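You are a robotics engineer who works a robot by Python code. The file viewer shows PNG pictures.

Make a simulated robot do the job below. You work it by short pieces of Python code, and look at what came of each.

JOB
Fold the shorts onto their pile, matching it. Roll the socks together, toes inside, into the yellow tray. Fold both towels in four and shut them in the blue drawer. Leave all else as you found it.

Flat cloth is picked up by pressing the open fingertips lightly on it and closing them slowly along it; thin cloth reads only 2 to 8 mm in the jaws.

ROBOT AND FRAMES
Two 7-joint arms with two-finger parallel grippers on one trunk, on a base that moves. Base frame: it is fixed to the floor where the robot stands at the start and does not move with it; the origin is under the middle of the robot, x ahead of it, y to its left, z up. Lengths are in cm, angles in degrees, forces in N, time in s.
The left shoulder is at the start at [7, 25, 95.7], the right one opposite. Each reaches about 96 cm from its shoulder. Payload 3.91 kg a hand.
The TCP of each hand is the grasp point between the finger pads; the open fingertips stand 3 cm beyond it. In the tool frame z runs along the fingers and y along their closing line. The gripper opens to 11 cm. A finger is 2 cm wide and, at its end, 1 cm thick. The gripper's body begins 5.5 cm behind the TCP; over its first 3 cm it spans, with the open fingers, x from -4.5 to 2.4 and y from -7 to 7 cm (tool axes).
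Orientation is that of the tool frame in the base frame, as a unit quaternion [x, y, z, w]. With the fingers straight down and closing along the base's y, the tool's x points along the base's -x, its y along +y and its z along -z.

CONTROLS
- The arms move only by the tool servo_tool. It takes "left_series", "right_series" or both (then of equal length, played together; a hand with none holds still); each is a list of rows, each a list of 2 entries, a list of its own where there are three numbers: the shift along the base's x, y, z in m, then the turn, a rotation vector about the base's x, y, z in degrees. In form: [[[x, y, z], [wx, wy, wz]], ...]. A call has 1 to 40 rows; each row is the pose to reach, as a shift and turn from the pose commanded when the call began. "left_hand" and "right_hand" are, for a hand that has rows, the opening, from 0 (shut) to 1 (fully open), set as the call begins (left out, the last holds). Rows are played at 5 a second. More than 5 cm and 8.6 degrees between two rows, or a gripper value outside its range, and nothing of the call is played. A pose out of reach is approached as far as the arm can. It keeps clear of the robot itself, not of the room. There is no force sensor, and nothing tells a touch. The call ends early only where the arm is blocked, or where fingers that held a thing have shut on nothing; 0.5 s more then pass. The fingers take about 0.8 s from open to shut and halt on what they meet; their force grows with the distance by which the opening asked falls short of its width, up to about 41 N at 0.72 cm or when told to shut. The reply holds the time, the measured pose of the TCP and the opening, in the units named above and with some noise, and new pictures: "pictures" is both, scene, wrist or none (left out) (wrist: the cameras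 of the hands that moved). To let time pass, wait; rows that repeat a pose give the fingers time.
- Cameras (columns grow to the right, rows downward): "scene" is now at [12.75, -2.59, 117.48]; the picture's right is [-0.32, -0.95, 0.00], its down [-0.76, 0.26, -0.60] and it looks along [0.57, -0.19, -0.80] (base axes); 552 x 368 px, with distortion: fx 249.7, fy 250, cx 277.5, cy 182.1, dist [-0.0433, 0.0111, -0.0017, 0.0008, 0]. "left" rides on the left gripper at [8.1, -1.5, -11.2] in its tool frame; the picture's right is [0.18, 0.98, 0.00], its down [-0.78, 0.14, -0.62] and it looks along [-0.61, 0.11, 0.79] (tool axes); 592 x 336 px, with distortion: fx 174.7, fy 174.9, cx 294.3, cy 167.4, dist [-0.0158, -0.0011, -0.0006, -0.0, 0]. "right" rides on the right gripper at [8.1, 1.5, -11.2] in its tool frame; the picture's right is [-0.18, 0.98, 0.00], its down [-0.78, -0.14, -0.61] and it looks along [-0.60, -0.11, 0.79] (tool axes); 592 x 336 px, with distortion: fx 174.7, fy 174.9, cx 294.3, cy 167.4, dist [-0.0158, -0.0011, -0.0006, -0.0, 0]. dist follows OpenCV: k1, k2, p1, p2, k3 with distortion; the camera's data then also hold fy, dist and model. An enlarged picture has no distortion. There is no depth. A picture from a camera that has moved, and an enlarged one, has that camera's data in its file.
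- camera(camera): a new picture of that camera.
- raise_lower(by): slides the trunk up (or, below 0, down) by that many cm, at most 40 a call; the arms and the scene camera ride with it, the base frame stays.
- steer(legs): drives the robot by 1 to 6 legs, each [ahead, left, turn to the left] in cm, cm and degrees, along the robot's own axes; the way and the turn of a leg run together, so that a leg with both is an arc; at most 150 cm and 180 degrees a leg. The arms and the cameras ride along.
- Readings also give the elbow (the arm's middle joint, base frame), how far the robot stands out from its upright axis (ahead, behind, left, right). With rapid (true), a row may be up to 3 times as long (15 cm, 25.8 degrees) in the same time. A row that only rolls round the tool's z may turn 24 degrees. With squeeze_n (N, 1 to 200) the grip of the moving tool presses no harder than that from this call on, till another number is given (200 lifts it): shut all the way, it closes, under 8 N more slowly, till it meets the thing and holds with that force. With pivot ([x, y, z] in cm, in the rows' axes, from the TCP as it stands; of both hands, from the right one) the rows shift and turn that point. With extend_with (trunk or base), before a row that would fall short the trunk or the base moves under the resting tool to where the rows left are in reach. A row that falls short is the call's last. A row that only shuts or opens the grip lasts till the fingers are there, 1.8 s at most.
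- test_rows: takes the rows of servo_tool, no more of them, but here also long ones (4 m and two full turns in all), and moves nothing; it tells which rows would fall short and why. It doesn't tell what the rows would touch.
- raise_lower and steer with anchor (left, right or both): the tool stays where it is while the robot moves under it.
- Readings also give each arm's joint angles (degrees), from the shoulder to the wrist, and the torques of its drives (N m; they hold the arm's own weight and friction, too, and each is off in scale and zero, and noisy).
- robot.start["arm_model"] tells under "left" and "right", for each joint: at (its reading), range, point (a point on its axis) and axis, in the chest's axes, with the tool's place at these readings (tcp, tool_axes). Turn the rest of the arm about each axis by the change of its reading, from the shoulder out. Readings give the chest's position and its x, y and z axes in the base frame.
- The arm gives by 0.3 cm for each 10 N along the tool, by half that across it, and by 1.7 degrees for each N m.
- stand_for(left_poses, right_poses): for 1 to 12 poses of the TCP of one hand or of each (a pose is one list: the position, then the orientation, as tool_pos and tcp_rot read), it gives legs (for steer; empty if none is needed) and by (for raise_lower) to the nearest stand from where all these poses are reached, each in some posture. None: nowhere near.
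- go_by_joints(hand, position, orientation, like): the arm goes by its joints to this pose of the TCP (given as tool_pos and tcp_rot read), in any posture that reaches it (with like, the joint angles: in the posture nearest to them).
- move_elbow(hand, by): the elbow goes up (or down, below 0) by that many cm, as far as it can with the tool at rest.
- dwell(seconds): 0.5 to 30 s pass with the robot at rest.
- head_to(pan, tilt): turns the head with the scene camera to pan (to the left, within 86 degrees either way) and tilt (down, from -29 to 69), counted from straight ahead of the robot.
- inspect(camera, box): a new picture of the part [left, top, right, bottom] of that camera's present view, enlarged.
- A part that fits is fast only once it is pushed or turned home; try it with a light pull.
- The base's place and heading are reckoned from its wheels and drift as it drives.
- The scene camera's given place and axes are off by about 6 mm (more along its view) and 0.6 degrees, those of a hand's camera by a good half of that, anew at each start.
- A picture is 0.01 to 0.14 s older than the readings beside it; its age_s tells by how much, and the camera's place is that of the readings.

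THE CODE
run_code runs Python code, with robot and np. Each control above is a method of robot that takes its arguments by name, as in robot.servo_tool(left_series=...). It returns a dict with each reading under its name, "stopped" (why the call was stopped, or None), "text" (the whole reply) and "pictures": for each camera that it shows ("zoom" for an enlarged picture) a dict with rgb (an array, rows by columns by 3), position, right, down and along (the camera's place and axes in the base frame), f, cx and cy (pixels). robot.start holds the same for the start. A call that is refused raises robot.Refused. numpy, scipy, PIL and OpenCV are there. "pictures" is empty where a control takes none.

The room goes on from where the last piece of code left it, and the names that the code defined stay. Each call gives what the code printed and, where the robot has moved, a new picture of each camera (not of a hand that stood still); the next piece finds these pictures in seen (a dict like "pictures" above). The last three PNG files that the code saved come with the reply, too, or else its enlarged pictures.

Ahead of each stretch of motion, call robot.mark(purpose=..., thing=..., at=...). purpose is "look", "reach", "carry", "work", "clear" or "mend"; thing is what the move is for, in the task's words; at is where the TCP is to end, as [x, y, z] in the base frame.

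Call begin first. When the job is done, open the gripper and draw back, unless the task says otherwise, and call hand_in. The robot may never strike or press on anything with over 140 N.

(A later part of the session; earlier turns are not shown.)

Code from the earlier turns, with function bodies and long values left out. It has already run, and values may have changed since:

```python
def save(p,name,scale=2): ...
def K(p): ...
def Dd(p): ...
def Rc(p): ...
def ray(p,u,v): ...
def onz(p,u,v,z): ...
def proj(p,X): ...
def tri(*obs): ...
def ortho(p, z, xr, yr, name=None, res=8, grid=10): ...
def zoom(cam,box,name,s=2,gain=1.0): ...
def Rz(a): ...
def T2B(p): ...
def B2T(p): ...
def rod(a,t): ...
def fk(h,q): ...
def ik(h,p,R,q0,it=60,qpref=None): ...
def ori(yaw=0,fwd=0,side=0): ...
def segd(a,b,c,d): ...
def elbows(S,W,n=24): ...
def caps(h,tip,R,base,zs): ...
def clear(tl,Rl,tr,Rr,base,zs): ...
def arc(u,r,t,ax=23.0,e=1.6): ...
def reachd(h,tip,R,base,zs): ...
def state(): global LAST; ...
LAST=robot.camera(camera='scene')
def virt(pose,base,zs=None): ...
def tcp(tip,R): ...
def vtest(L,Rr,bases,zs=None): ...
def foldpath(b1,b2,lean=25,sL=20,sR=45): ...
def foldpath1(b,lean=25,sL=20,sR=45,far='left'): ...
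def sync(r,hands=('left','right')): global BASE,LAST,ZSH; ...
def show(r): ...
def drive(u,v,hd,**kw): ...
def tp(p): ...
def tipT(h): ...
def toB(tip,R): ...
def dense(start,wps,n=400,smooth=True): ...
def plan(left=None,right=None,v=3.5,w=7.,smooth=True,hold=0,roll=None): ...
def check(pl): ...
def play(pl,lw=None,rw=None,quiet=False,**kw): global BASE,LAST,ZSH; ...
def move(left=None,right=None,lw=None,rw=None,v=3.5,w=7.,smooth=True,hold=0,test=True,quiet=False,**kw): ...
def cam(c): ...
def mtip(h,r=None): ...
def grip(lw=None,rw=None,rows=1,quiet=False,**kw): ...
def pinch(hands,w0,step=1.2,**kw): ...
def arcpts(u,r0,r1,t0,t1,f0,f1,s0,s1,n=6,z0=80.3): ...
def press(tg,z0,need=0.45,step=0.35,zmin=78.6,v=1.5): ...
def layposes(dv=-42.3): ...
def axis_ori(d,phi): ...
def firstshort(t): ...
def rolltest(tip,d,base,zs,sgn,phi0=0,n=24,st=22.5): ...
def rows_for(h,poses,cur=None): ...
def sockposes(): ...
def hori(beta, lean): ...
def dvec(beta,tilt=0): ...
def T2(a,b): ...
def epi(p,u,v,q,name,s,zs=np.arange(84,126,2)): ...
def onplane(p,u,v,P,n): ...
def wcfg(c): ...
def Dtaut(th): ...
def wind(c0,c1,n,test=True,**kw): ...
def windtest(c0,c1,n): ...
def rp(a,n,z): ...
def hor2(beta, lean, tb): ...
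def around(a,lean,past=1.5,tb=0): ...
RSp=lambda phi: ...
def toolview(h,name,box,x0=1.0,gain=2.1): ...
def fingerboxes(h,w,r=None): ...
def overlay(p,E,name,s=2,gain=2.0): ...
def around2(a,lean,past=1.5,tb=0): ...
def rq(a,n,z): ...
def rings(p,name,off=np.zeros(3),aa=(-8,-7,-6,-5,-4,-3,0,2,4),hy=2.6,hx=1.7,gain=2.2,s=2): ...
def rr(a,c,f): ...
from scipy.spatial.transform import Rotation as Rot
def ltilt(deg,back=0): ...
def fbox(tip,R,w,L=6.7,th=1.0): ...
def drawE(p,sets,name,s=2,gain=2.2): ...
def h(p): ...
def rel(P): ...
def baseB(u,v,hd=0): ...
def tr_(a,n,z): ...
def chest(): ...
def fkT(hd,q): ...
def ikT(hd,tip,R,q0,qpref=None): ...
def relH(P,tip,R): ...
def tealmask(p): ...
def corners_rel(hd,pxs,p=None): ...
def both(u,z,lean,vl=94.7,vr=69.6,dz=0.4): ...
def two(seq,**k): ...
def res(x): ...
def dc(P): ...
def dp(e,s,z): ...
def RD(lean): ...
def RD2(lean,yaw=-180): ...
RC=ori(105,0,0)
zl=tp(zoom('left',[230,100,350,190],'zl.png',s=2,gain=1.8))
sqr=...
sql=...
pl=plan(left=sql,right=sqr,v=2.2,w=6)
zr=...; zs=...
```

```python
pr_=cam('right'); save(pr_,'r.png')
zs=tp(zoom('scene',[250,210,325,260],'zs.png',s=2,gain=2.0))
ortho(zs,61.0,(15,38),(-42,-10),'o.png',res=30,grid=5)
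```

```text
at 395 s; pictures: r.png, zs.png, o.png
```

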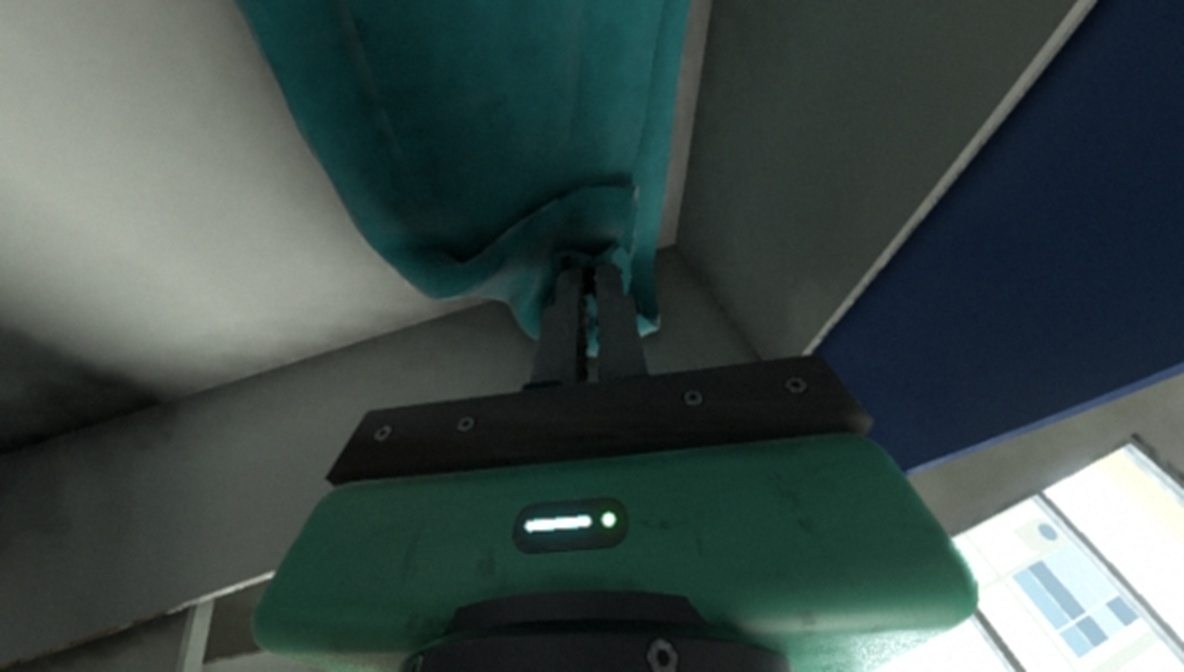

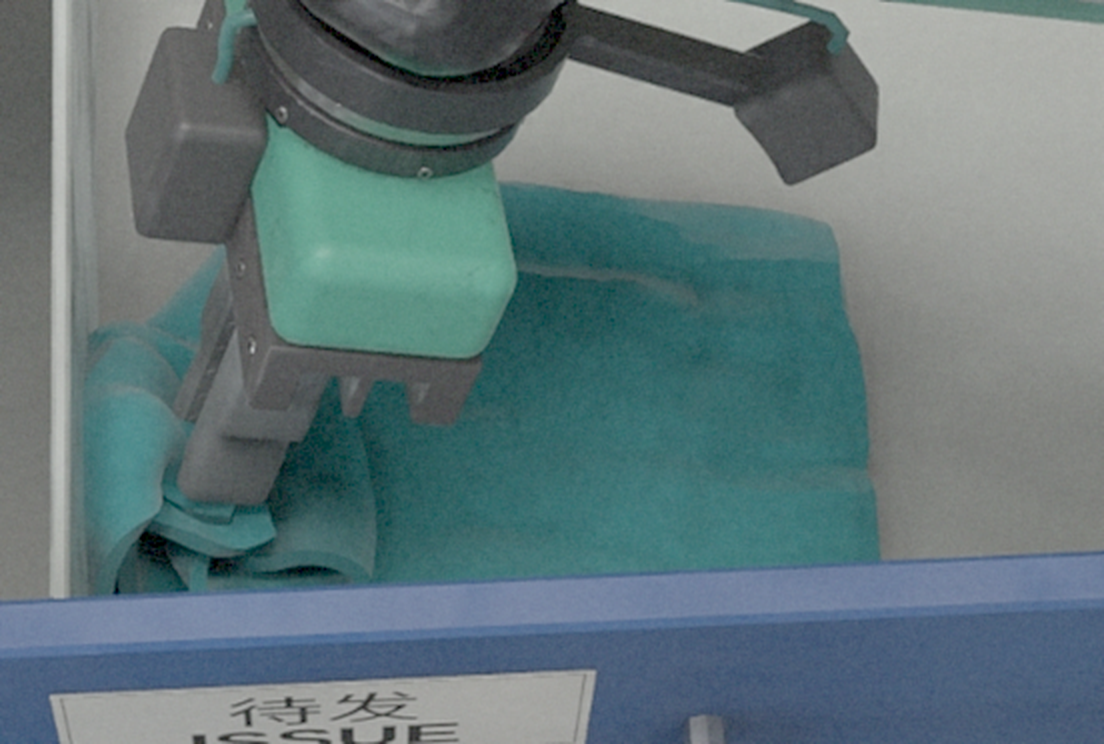

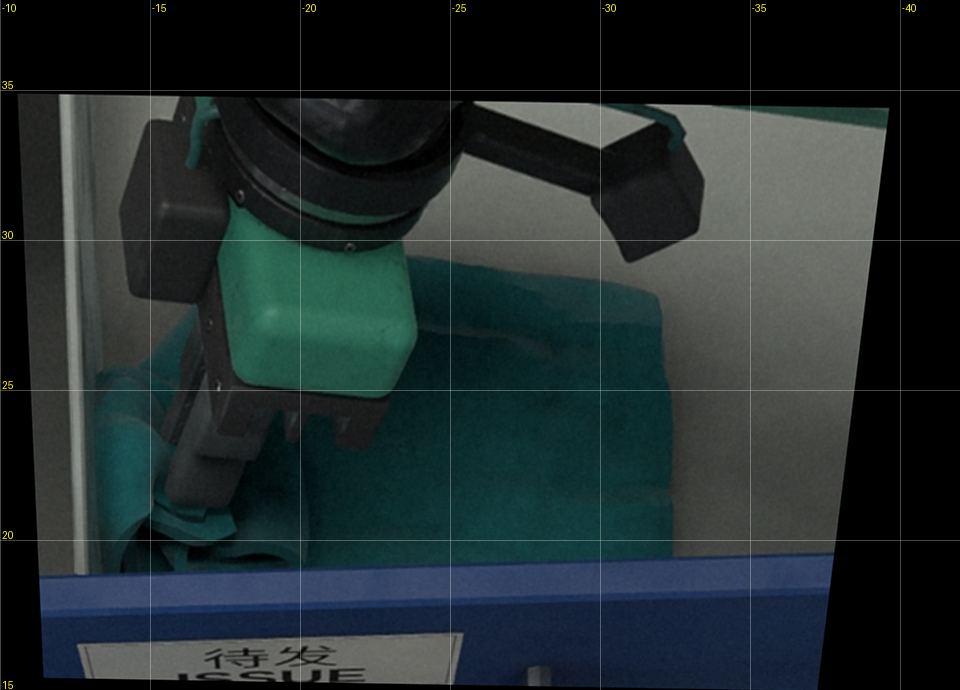

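```python
sqr=[(np.array([22,-19,72.]),ori(92,-10,12)),(np.array([24.5,-22,85.]),ori(90,5,5)),(np.array([27,-22,100.]),ori(90,20,0)),(np.array([29,-20,113.]),ori(90,30,0))]
pl=plan(right=sqr,v=3,w=6)
print(check(pl))
robot.mark(purpose='mend',thing='teal towel: take it out to refold',at=list(T2B(sqr[-1][0])))
if 'every row' in str(check(pl)):
    r=play(pl,rw=0,squeeze_n=35)
    ps=cam('scene'); save(ps,'s.png')
    pl_=cam('left'); save(pl_,'l.png')
    pr_=cam('right'); save(pr_,'r.png')
```

```text
every row is in reach
t 399.2 stop=None base(T) [-22.44 -20.32] hd -0.8 zs 125.3
 left tip(T) [23.96  6.   95.02] err [-0.02  0.    0.02] 0.3deg w 2.64 q [75, 65, -86, 124, 83, -78, -31]
 right tip(T) [ 29.05 -20.02 113.  ] err [ 0.05 -0.03  0.  ] 0.3deg w 0.40 q [96, 18, -84, 119, 68, -98, 6]
at 400 s; pictures: scene, right, s.png, l.png, r.png
```

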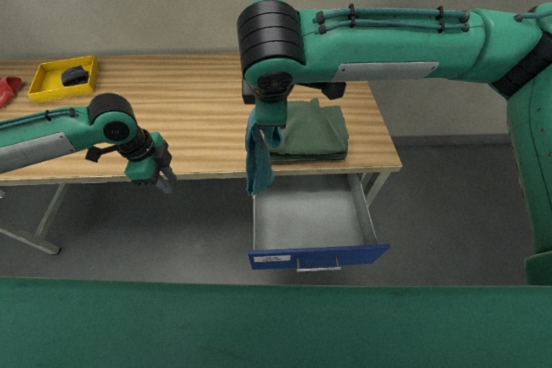

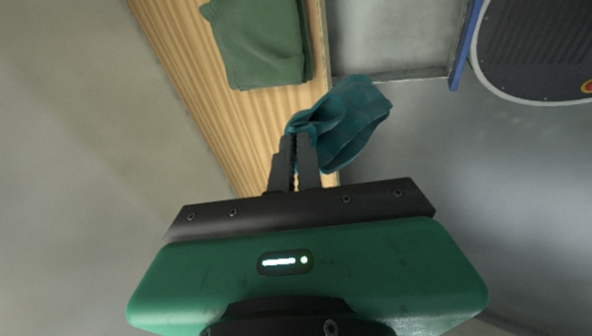

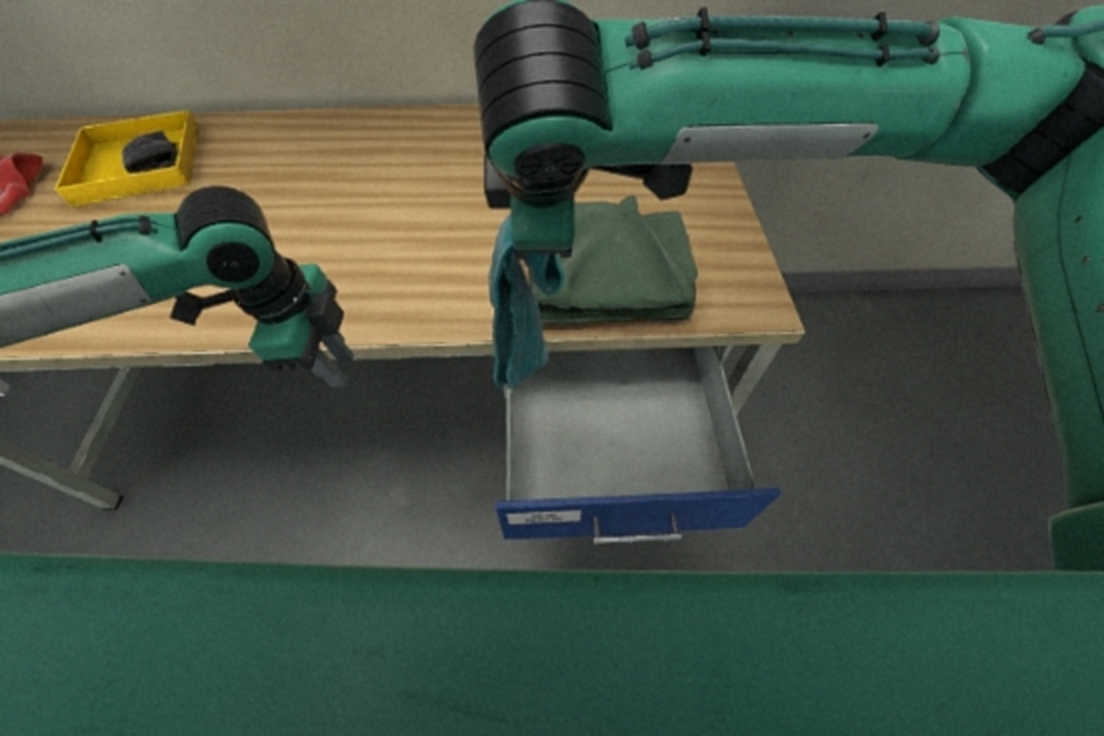

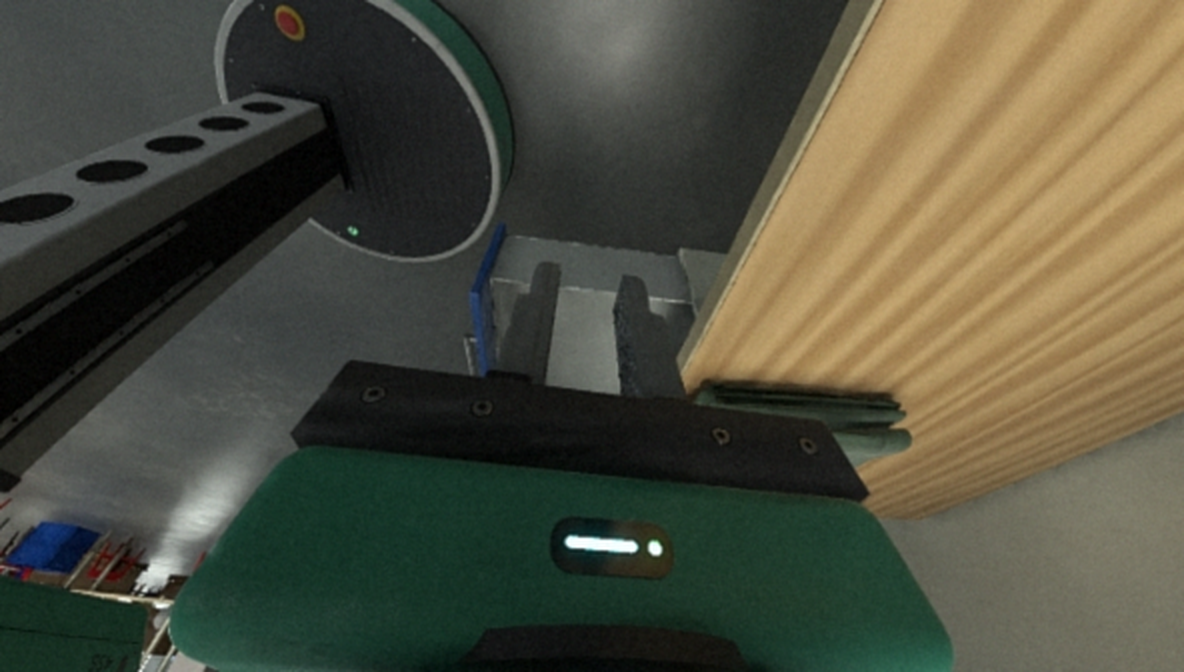

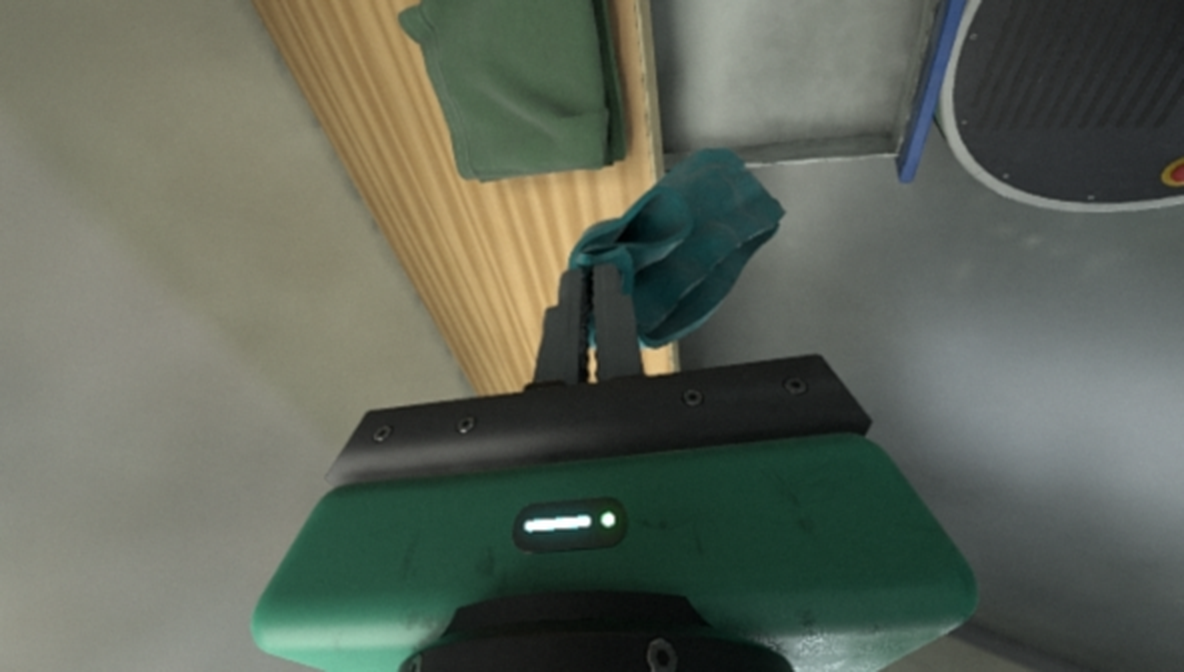

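```python
zr=tp(zoom('right',[260,60,420,185],'zr.png',s=2,gain=2.0))
zs=tp(zoom('scene',[205,95,325,205],'zs.png',s=2,gain=2.0))
```

```text
at 401 s; pictures: zr.png, zs.png
```

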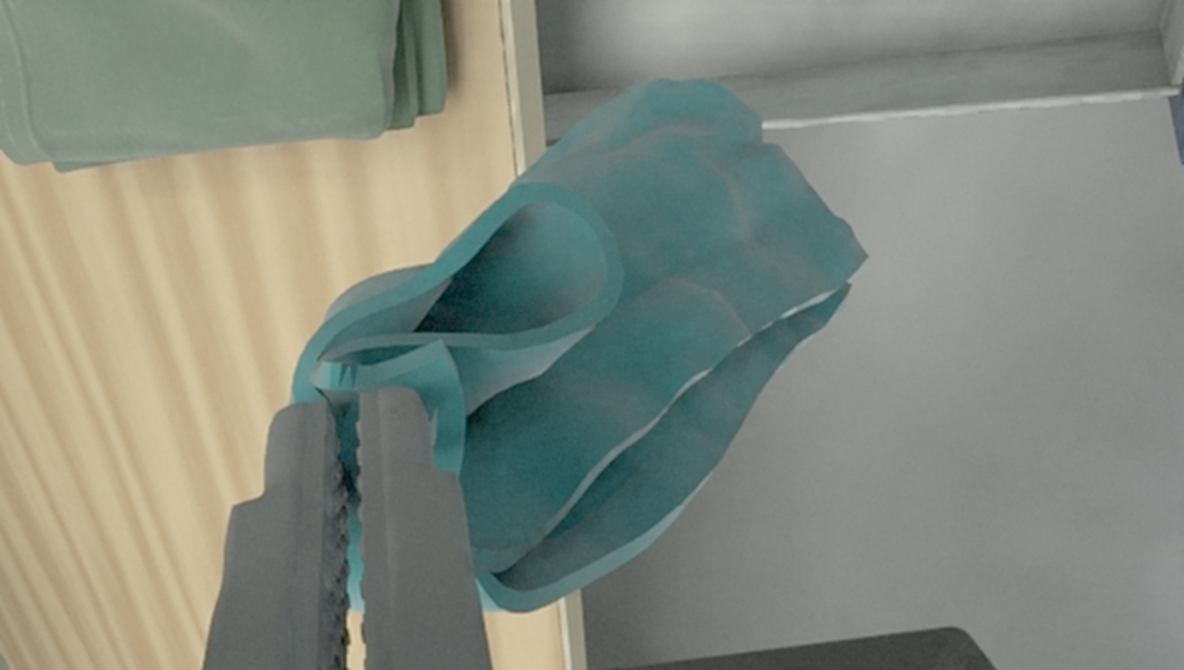

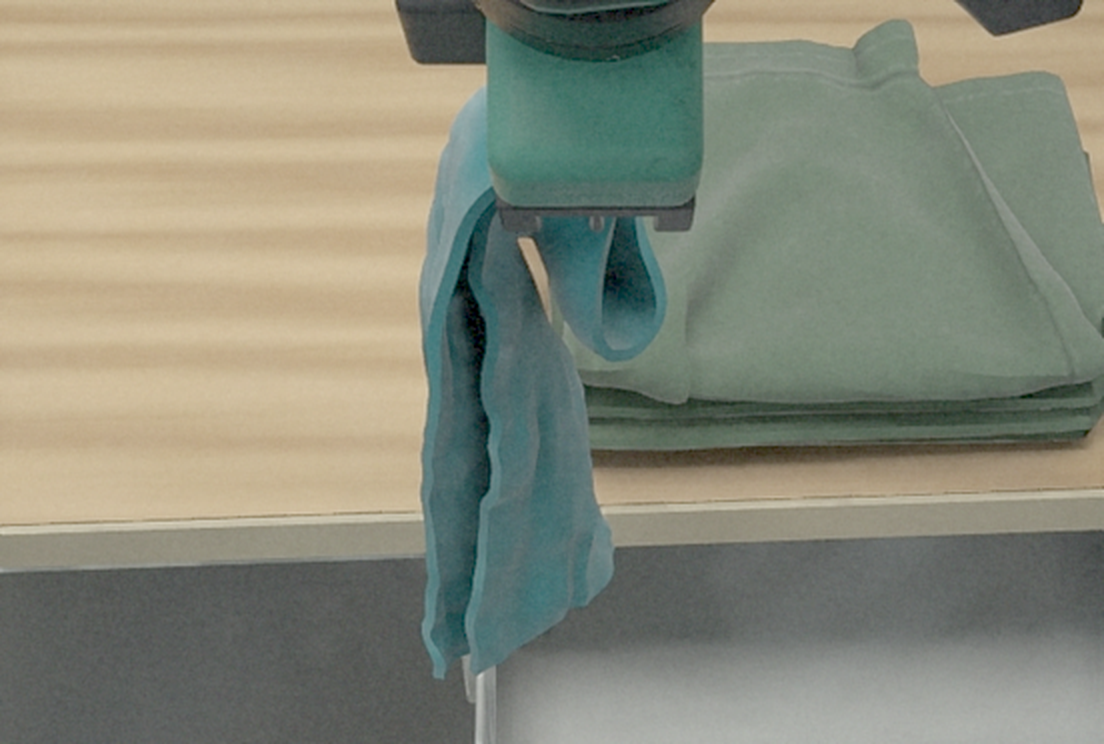

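```python
for nm,a,b in [('c1',(868,257),(478,675)),('c2',(850,285),(440,678)),('tube low',(700,80),(612,560)),('lobe',(600,225),(635,350))]:
    print(nm,tri((zr,*h(a)),(zs,*h(b))))
# open edge: sample along the inner layer
import itertools
E1r=[(868,257),(780,312),(700,378),(620,450),(560,515)]
E1s=np.array([(478,675),(472,640),(487,560),(490,480),(484,400),(484,330),(470,260)])
def edge3(pr,Er,ps_,Es):
    Es=np.vstack([np.linspace(Es[i],Es[i+1],30) for i in range(len(Es)-1)]); out=[]
    for a in Er:
        best=min((tri((pr,*h(a)),(ps_,*h(b))) for b in Es),key=lambda o:o[1][0]); out.append(best)
    return out
for o in edge3(zr,E1r,zs,E1s): print(o)
print()
for o in edge3(zr,[(850,285),(770,375),(715,460),(640,550)],zs,np.array([(440,678),(427,630),(434,560),(425,490),(432,400),(432,330),(450,250)])): print(o)
```

```text
c1 (array([ 22.78, -15.12,  92.04]), [0.2, 0.2])
c2 (array([ 23.29, -13.63,  90.9 ]), [0.29, 0.29])
tube low (array([ 28.36, -20.32,  91.43]), [0.3, 0.3])
lobe (array([ 26.95, -21.08, 105.51]), [0.16, 0.16])
(array([ 22.78, -15.12,  92.04]), [0.2, 0.2])
(array([ 24.41, -15.52,  96.79]), [0.01, 0.01])
(array([ 25.43, -15.98, 101.9 ]), [0.0, 0.0])
(array([ 26.29, -16.09, 105.84]), [0.01, 0.01])
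(array([ 26.76, -16.06, 108.65]), [0.0, 0.0])

(array([ 23.29, -13.63,  90.9 ]), [0.29, 0.29])
(array([ 24.43, -13.72,  97.2 ]), [0.01, 0.01])
(array([ 24.78, -14.  , 102.55]), [0.01, 0.01])
(array([ 25.29, -14.67, 107.65]), [0.0, 0.0])
at 401 s; pictures: none, as the robot has not moved
```

```python
for o in edge3(zr,[(845,220),(810,185),(780,148),(750,105),(715,82),(660,80)],zs,np.array([(478,675),(520,645),(560,612),(585,605),(600,590),(613,570),(610,530),(595,480),(585,400)])): print(o)
print(mtip('right'),LAST['right_gripper_width'])
```

```text
(array([ 23.26, -17.45,  94.75]), [0.0, 0.0])
(array([ 24.36, -18.25,  94.18]), [0.0, 0.0])
(array([ 25.48, -18.89,  92.79]), [0.0, 0.0])
(array([ 26.34, -20.21,  93.69]), [0.16, 0.16])
(array([ 27.89, -20.27,  91.36]), [0.24, 0.24])
(array([ 31.27, -19.13,  84.6 ]), [0.0, 0.0])
[ 29.05 -20.02 113.  ] 0.4
at 401 s; pictures: none, as the robot has not moved
```

```python
RG=Rz(-50)*ori(0,65,0); zG=RG.as_matrix()[:,2]; print(np.round(RG.as_matrix(),2))
eg=np.array([23.5,-14.5,94.3])
sql=[(np.array([20,-1,97.]),Rz(-70)*ori(0,35,0)),(eg-5*zG,RG),(eg-1.5*zG,RG)]
sq2=[(eg+3.2*zG,RG)]
pl=plan(left=sql+sq2,v=3,w=8); print(check(pl))
robot.mark(purpose='reach',thing='teal towel, lower corners',at=list(T2B(eg)))
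if 'every row' in str(check(pl)):
    r=move(left=sql,v=3,w=8,lw=6.0,squeeze_n=200)
    zl=tp(zoom('left',[170,30,430,220],'zl.png',s=2,gain=2.0))
    zs=tp(zoom('scene',[195,130,305,225],'zs.png',s=2,gain=2.0))
    zr=tp(zoom('right',[300,50,460,175],'zr.png',s=2,gain=2.0))
```

```text
[[-0.27  0.77  0.58]
 [ 0.32  0.64 -0.69]
 [-0.91  0.   -0.42]]
every row is in reach
t 403.8 stop=None base(T) [-22.45 -20.31] hd -0.8 zs 125.3
 left tip(T) [ 22.52 -13.53  94.99] err [-0.09 -0.06  0.05] 0.4deg w 6.04 q [33, 58, -71, 136, 5, -34, 48]
 right tip(T) [ 29.   -19.99 113.01] err [ 0.   -0.    0.01] 0.3deg w 0.40 q [96, 18, -84, 119, 68, -98, 6]
at 405 s; pictures: scene, left, zl.png, zs.png, zr.png
```

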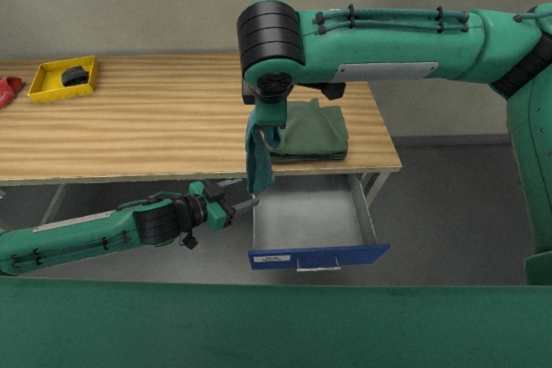

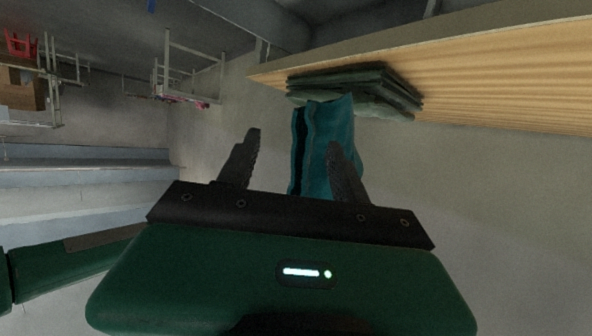

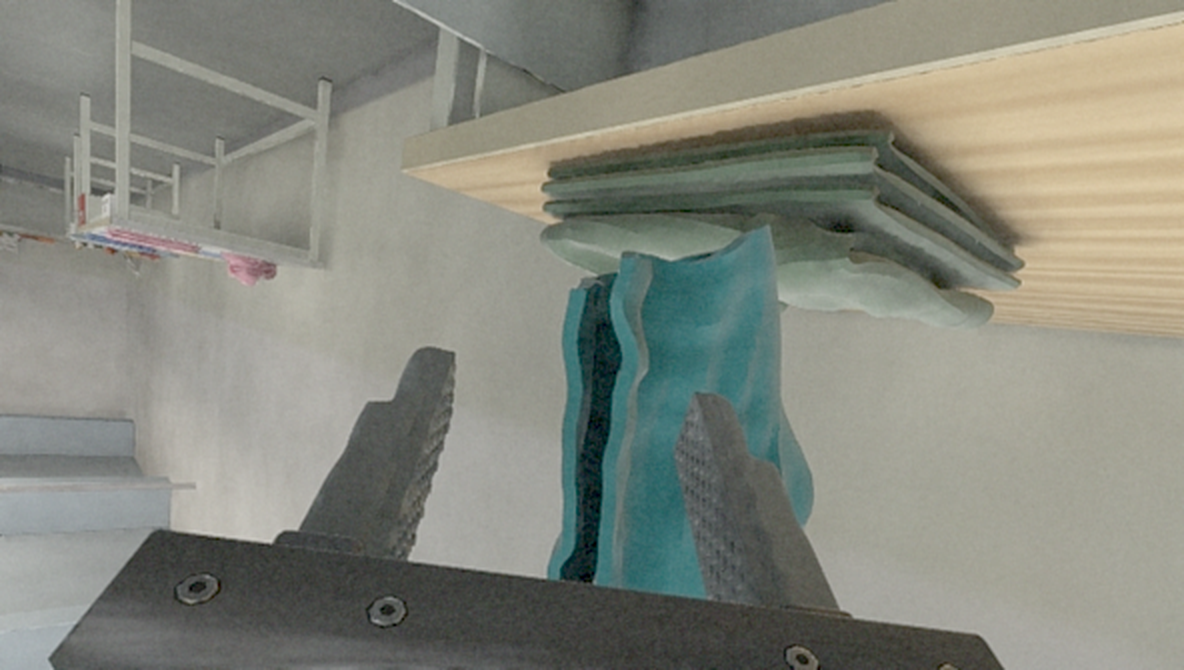

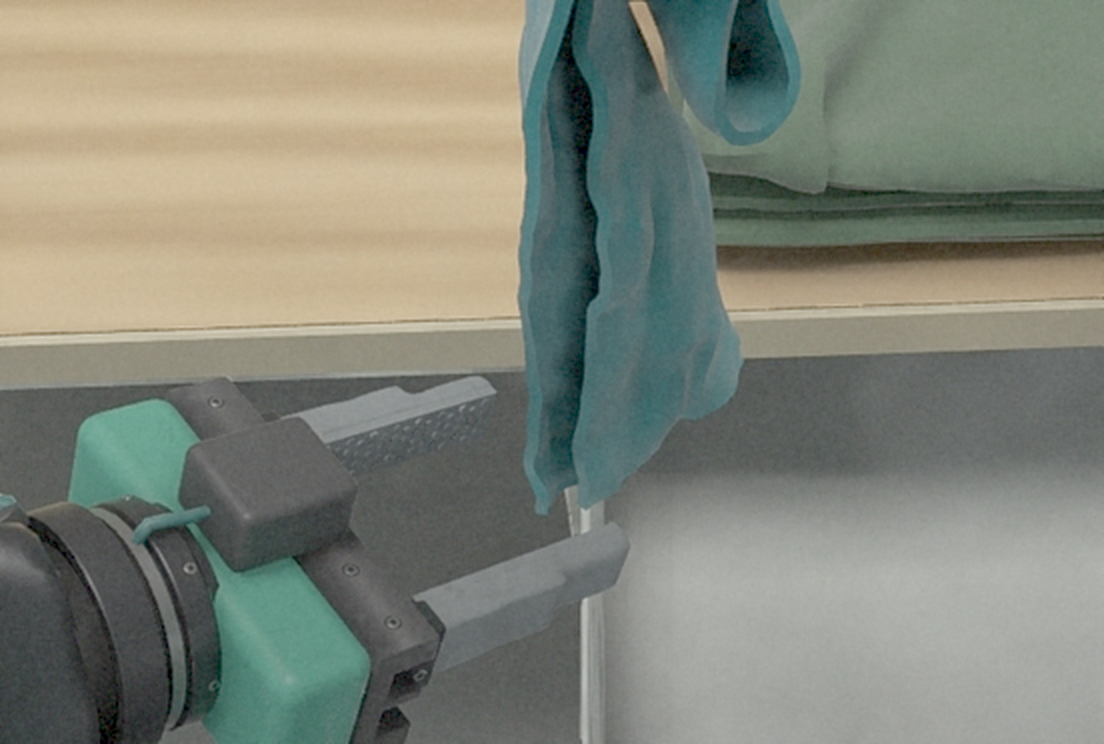

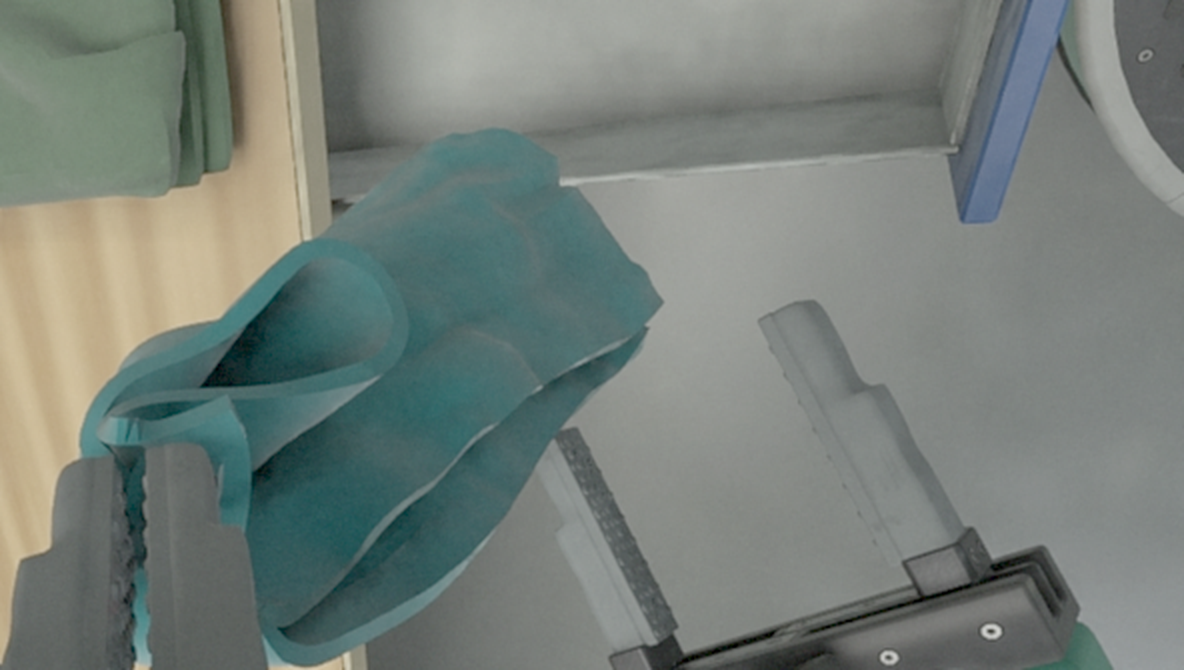

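```python
tl,Rl=tipT('left')
for nm,a,b,c in [('c1',(575,290),(662,302),(585,508)),('c2',(628,255),(648,328),(543,513))]:
    for o in (tri((zl,*h(a)),(zr,*h(b))),tri((zl,*h(a)),(zs,*h(c)))):
        print(nm,o,relH(o[0],tl,Rl))
print('outer layer bottom edge')
for o in edge3(zl,[(670,262),(720,250),(768,228)],zr,np.array([(648,328),(600,290),(550,230),(500,130),(440,140)])): print(o,relH(o[0],tl,Rl))
print('open edge 2')
for o in edge3(zl,[(620,300),(632,350),(622,400),(610,470)],zs,np.array([(543,513),(530,470),(535,400),(527,330),(530,250),(535,150)])): print(o,relH(o[0],tl,Rl))
```

```text
c1 (array([ 22.84, -15.19,  91.89]), [0.58, 0.58]) [ 2.1 -0.9  2.6]
c1 (array([ 23.09, -14.9 ,  91.97]), [0.19, 0.19]) [ 2.1 -0.6  2.5]
c2 (array([ 23.19, -13.82,  90.81]), [0.64, 0.64]) [3.5 0.2 2.3]
c2 (array([ 23.47, -13.43,  90.96]), [0.14, 0.14]) [3.4 0.7 2.2]
outer layer bottom edge
(array([ 25.08, -14.46,  90.37]), [1.11, 1.11]) [3.1 1.2 4.1]
(array([ 23.79, -12.56,  90.06]), [1.66, 1.66]) [4.4 1.5 2.1]
(array([ 23.99, -11.87,  89.31]), [2.04, 2.04]) [5.2 2.1 2.1]
open edge 2
(array([ 23.59, -13.38,  92.18]), [0.01, 0.01]) [2.3 0.8 1.7]
(array([ 24.42, -13.34,  93.42]), [0.0, 0.0]) [0.9 1.5 1.6]
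(array([ 24.6 , -13.54,  94.86]), [0.01, 0.01]) [-0.5  1.5  1.2]
(array([ 24.79, -13.68,  97.02]), [0.01, 0.01]) [-2.6  1.5  0.5]
at 405 s; pictures: none, as the robot has not moved
```

```python
Xl,Yl,Zl=Rl.as_matrix().T
RG2=Rz(12)*Rl
tg=tl+4.6*Zl+1.7*Yl-0.1*Xl
r=move(left=[(tl+1.8*Zl+0.9*Yl,Rz(6)*Rl),(tg,RG2)],v=1.5)
r=grip(lw=0,squeeze_n=25)
zl=tp(zoom('left',[170,30,430,220],'zl.png',s=2,gain=2.0))
zs=tp(zoom('scene',[195,130,305,225],'zs.png',s=2,gain=2.0))
zr=tp(zoom('right',[280,50,440,175],'zr.png',s=2,gain=2.0))
```

```text
t 407.7 stop=None base(T) [-22.44 -20.32] hd -0.8 zs 125.3
 left tip(T) [ 26.52 -15.68  93.06] err [-0.11 -0.09 -0.03] 0.3deg w 6.04 q [27, 46, -66, 132, -5, -47, 54]
 right tip(T) [ 29.04 -20.02 112.99] err [ 0.04 -0.04 -0.01] 0.3deg w 0.40 q [96, 18, -84, 119, 68, -98, 6]
t 409.8 stop=None base(T) [-22.44 -20.32] hd -0.8 zs 125.4
 left tip(T) [ 26.6  -15.68  93.14] err [-0.04 -0.09  0.06] 0.2deg w 0.56 q [28, 46, -68, 132, -5, -48, 55]
 right tip(T) [ 29.03 -20.04 113.  ] err [ 0.04 -0.06  0.  ] 0.3deg w 0.40 q [96, 18, -84, 119, 68, -98, 6]
at 410 s; pictures: scene, left, zl.png, zs.png, zr.png
```

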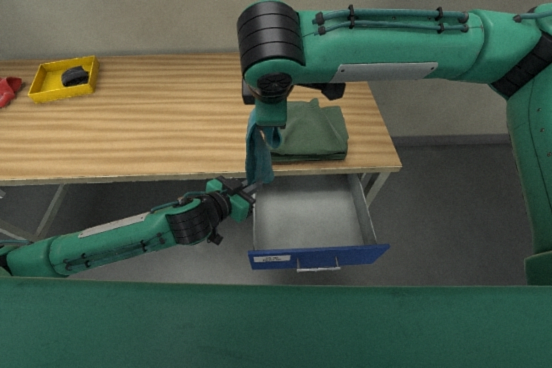

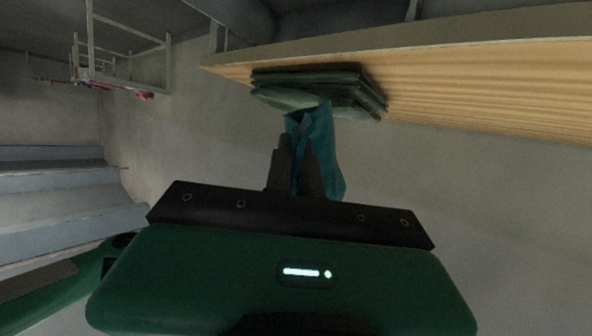

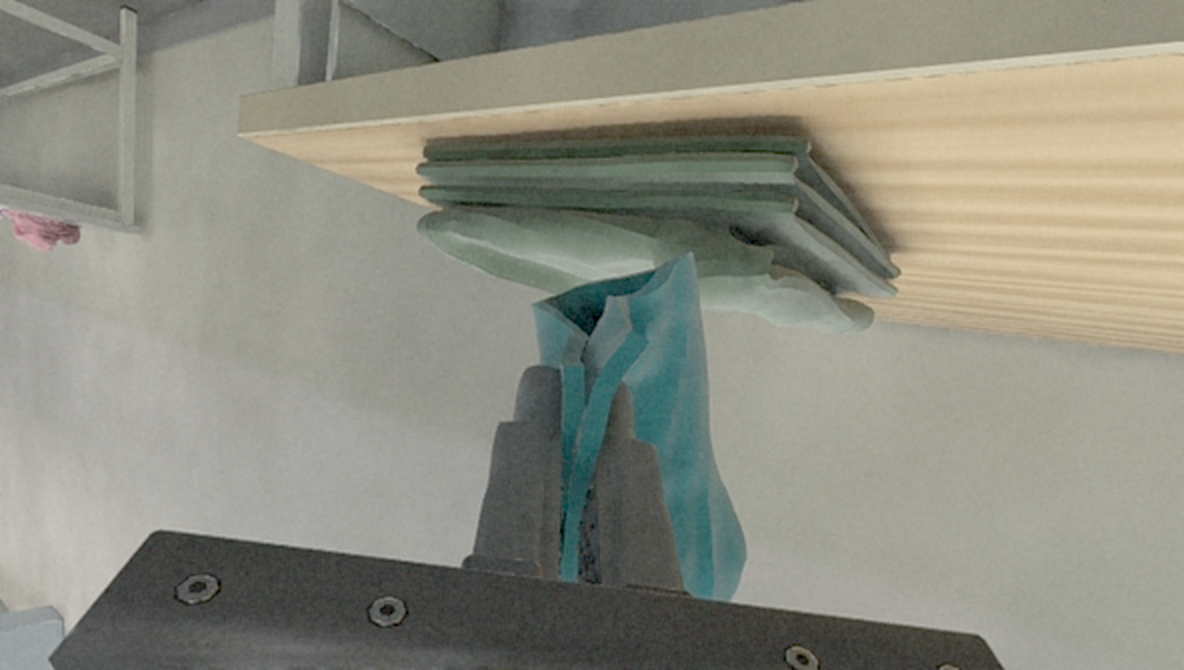

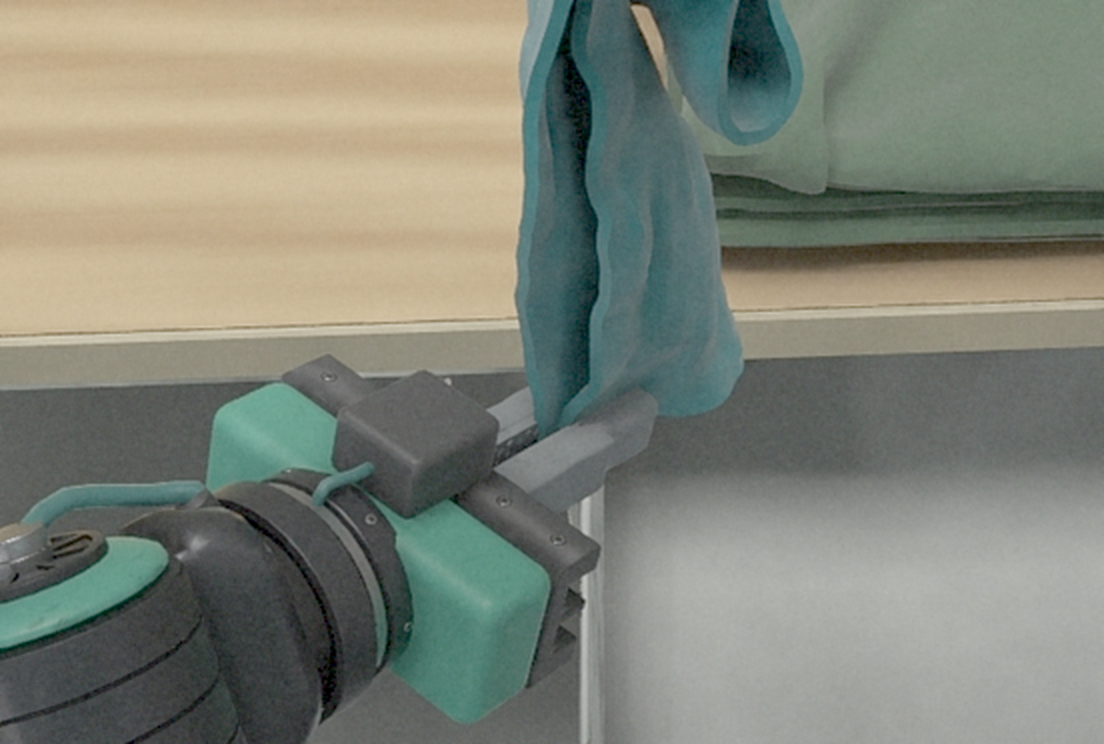

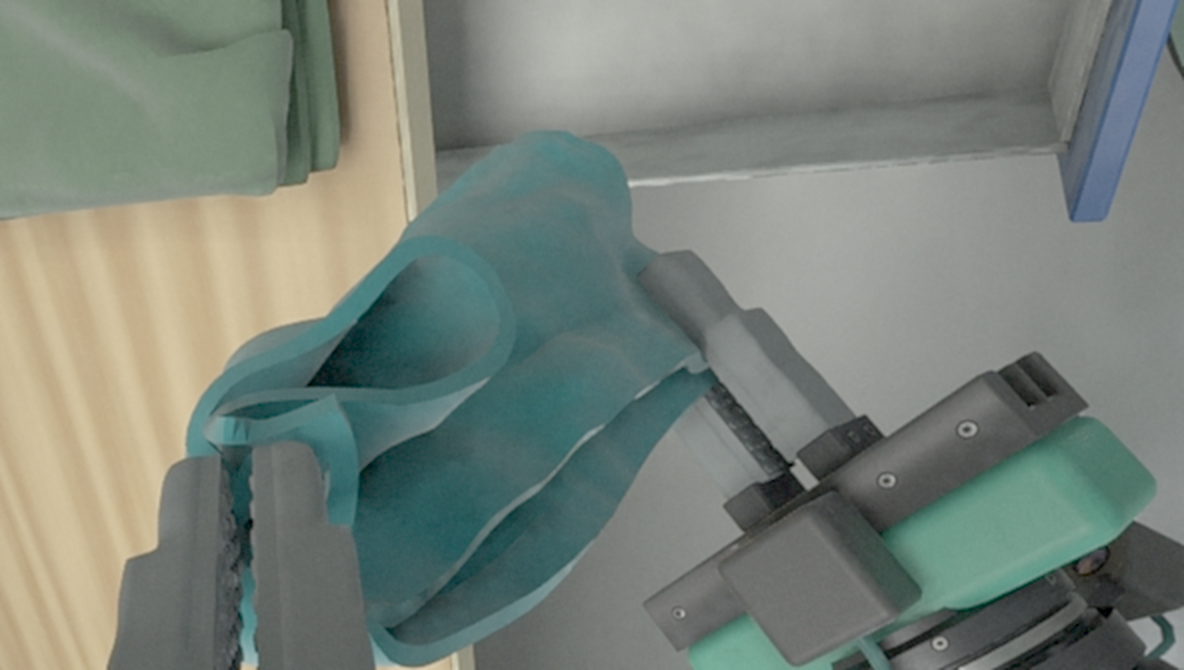

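```python
tl,Rl=tipT('left')
Rend=ori(-90,10,0)
def sl(Ra,Rb,s): return Rot.from_rotvec(s*(Rb*Ra.inv()).as_rotvec())*Ra
sql=[(np.array([27.2,-12,94.5]),sl(Rl,Rend,0.33)),(np.array([28,-9.5,97.5]),sl(Rl,Rend,0.67)),(np.array([29,-8.7,101.]),Rend)]
sqr=[(np.array([29,-23.5,110.5]),ori(90,24,0)),(np.array([29,-28.5,106.]),ori(90,17,0)),(np.array([29,-31.3,101.]),ori(90,10,0))]
print([round(np.linalg.norm(a[0]-b[0]),1) for a,b in zip(sql,sqr)])
pl=plan(left=sql,right=sqr,v=2.0,w=6); print(check(pl))
robot.mark(purpose='mend',thing='teal towel: stretch the strip and lay it on the table',at=list(T2B(np.array([45,10,85.]))))
if 'every row' in str(check(pl)):
    r=play(pl)
    zs=tp(zoom('scene',[190,110,370,240],'zs.png',s=2,gain=1.6))
    zl=tp(zoom('left',[170,30,430,220],'zl.png',s=2,gain=2.0))
    zr=tp(zoom('right',[170,30,430,220],'zr.png',s=2,gain=2.0))
```

```text
[np.float64(19.8), np.float64(20.8), np.float64(22.6)]
every row is in reach
t 413.8 stop=None base(T) [-22.44 -20.31] hd -0.8 zs 125.3
 left tip(T) [ 28.91  -8.82 101.02] err [-0.08 -0.11  0.03] 0.1deg w 0.56 q [81, 39, -84, 120, 74, -92, -9]
 right tip(T) [ 28.99 -31.4  101.07] err [-0.02 -0.11  0.07] 0.3deg w 0.40 q [84, 36, -88, 118, 75, -90, -9]
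at 414 s; pictures: scene, right, left, zs.png, zl.png, zr.png
```

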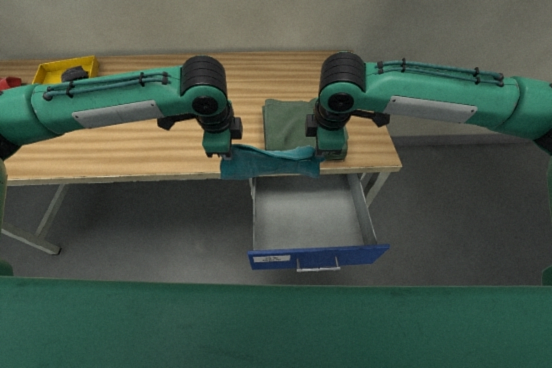

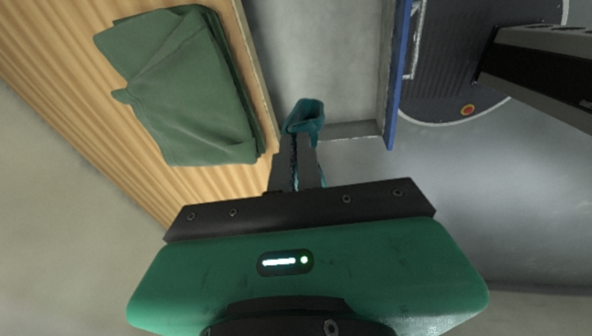

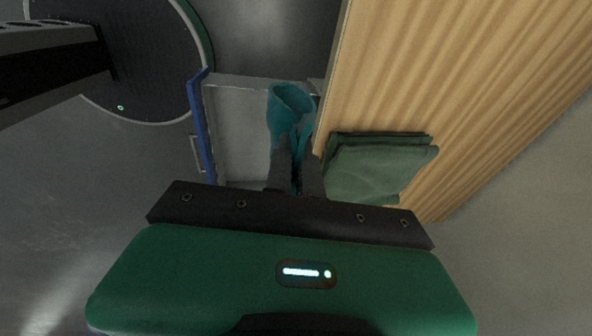

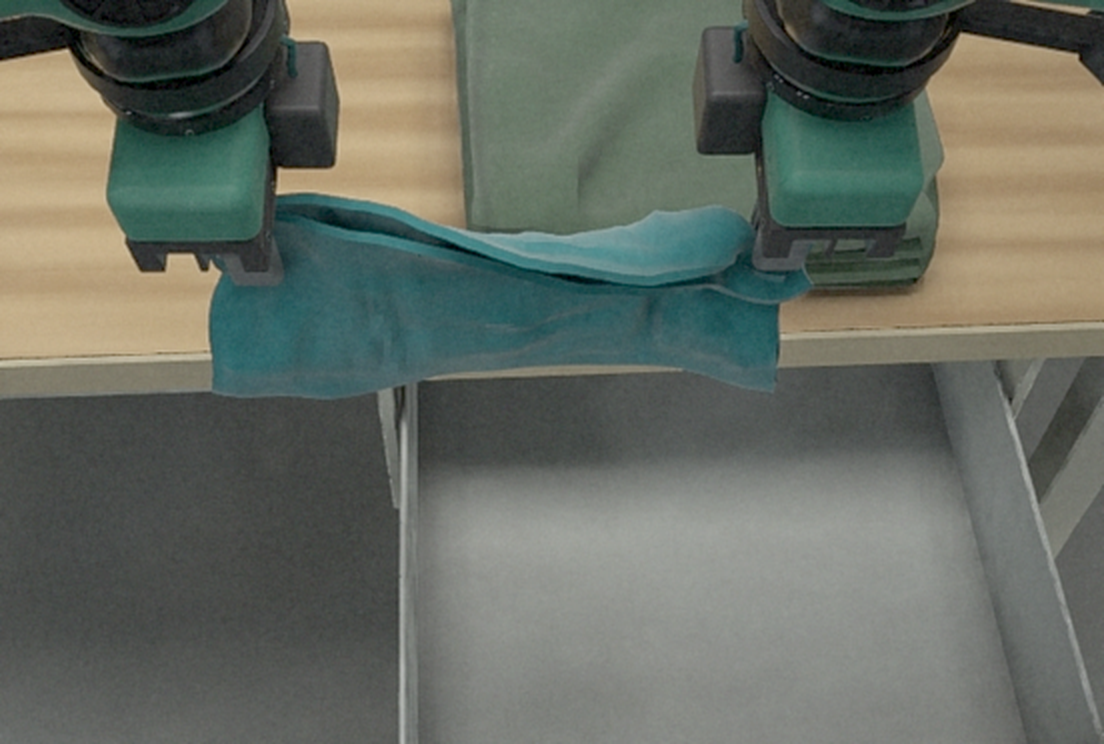

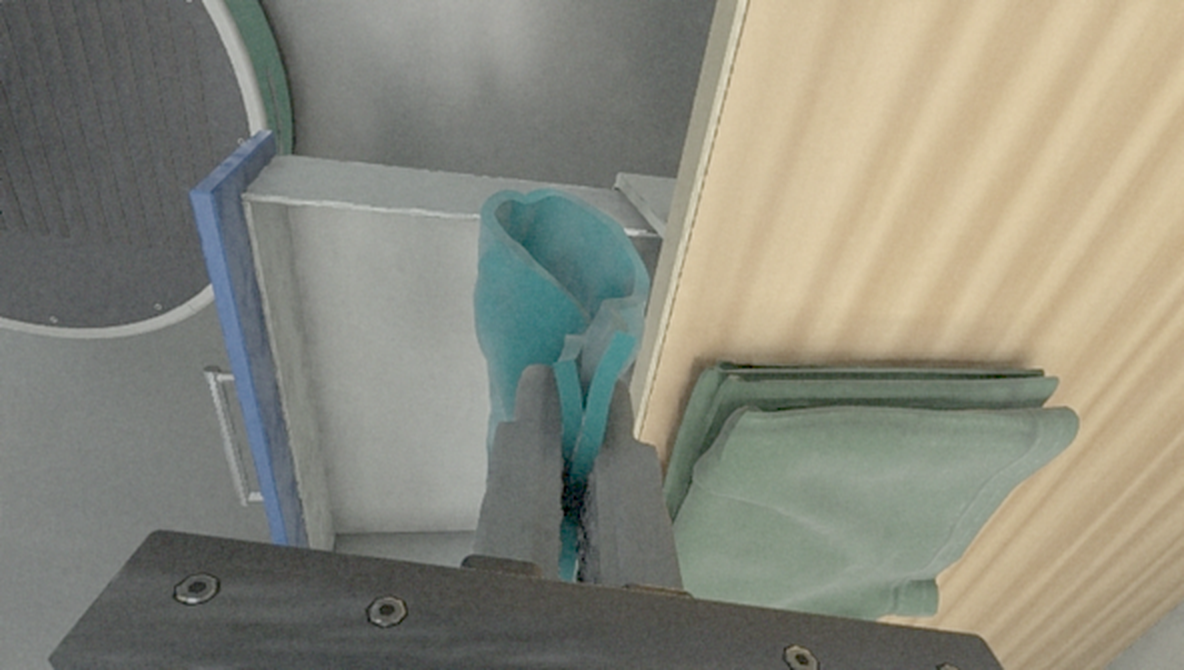

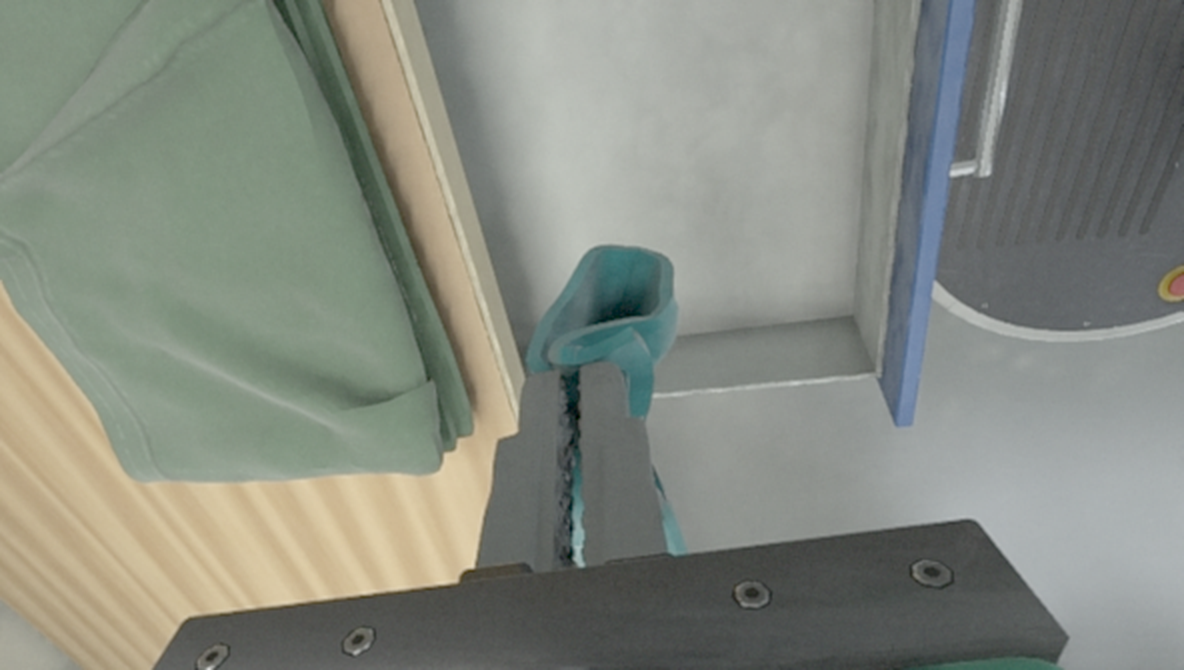

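```python
import inspect as _i
print(tipT('left')[0], tipT('right')[0])
p=cam('scene'); save(p,'s.png',2) if True else None
```

```text
[ 29.   -8.7 101. ] [ 29.  -31.3 101. ]
at 414 s; pictures: s.png
```

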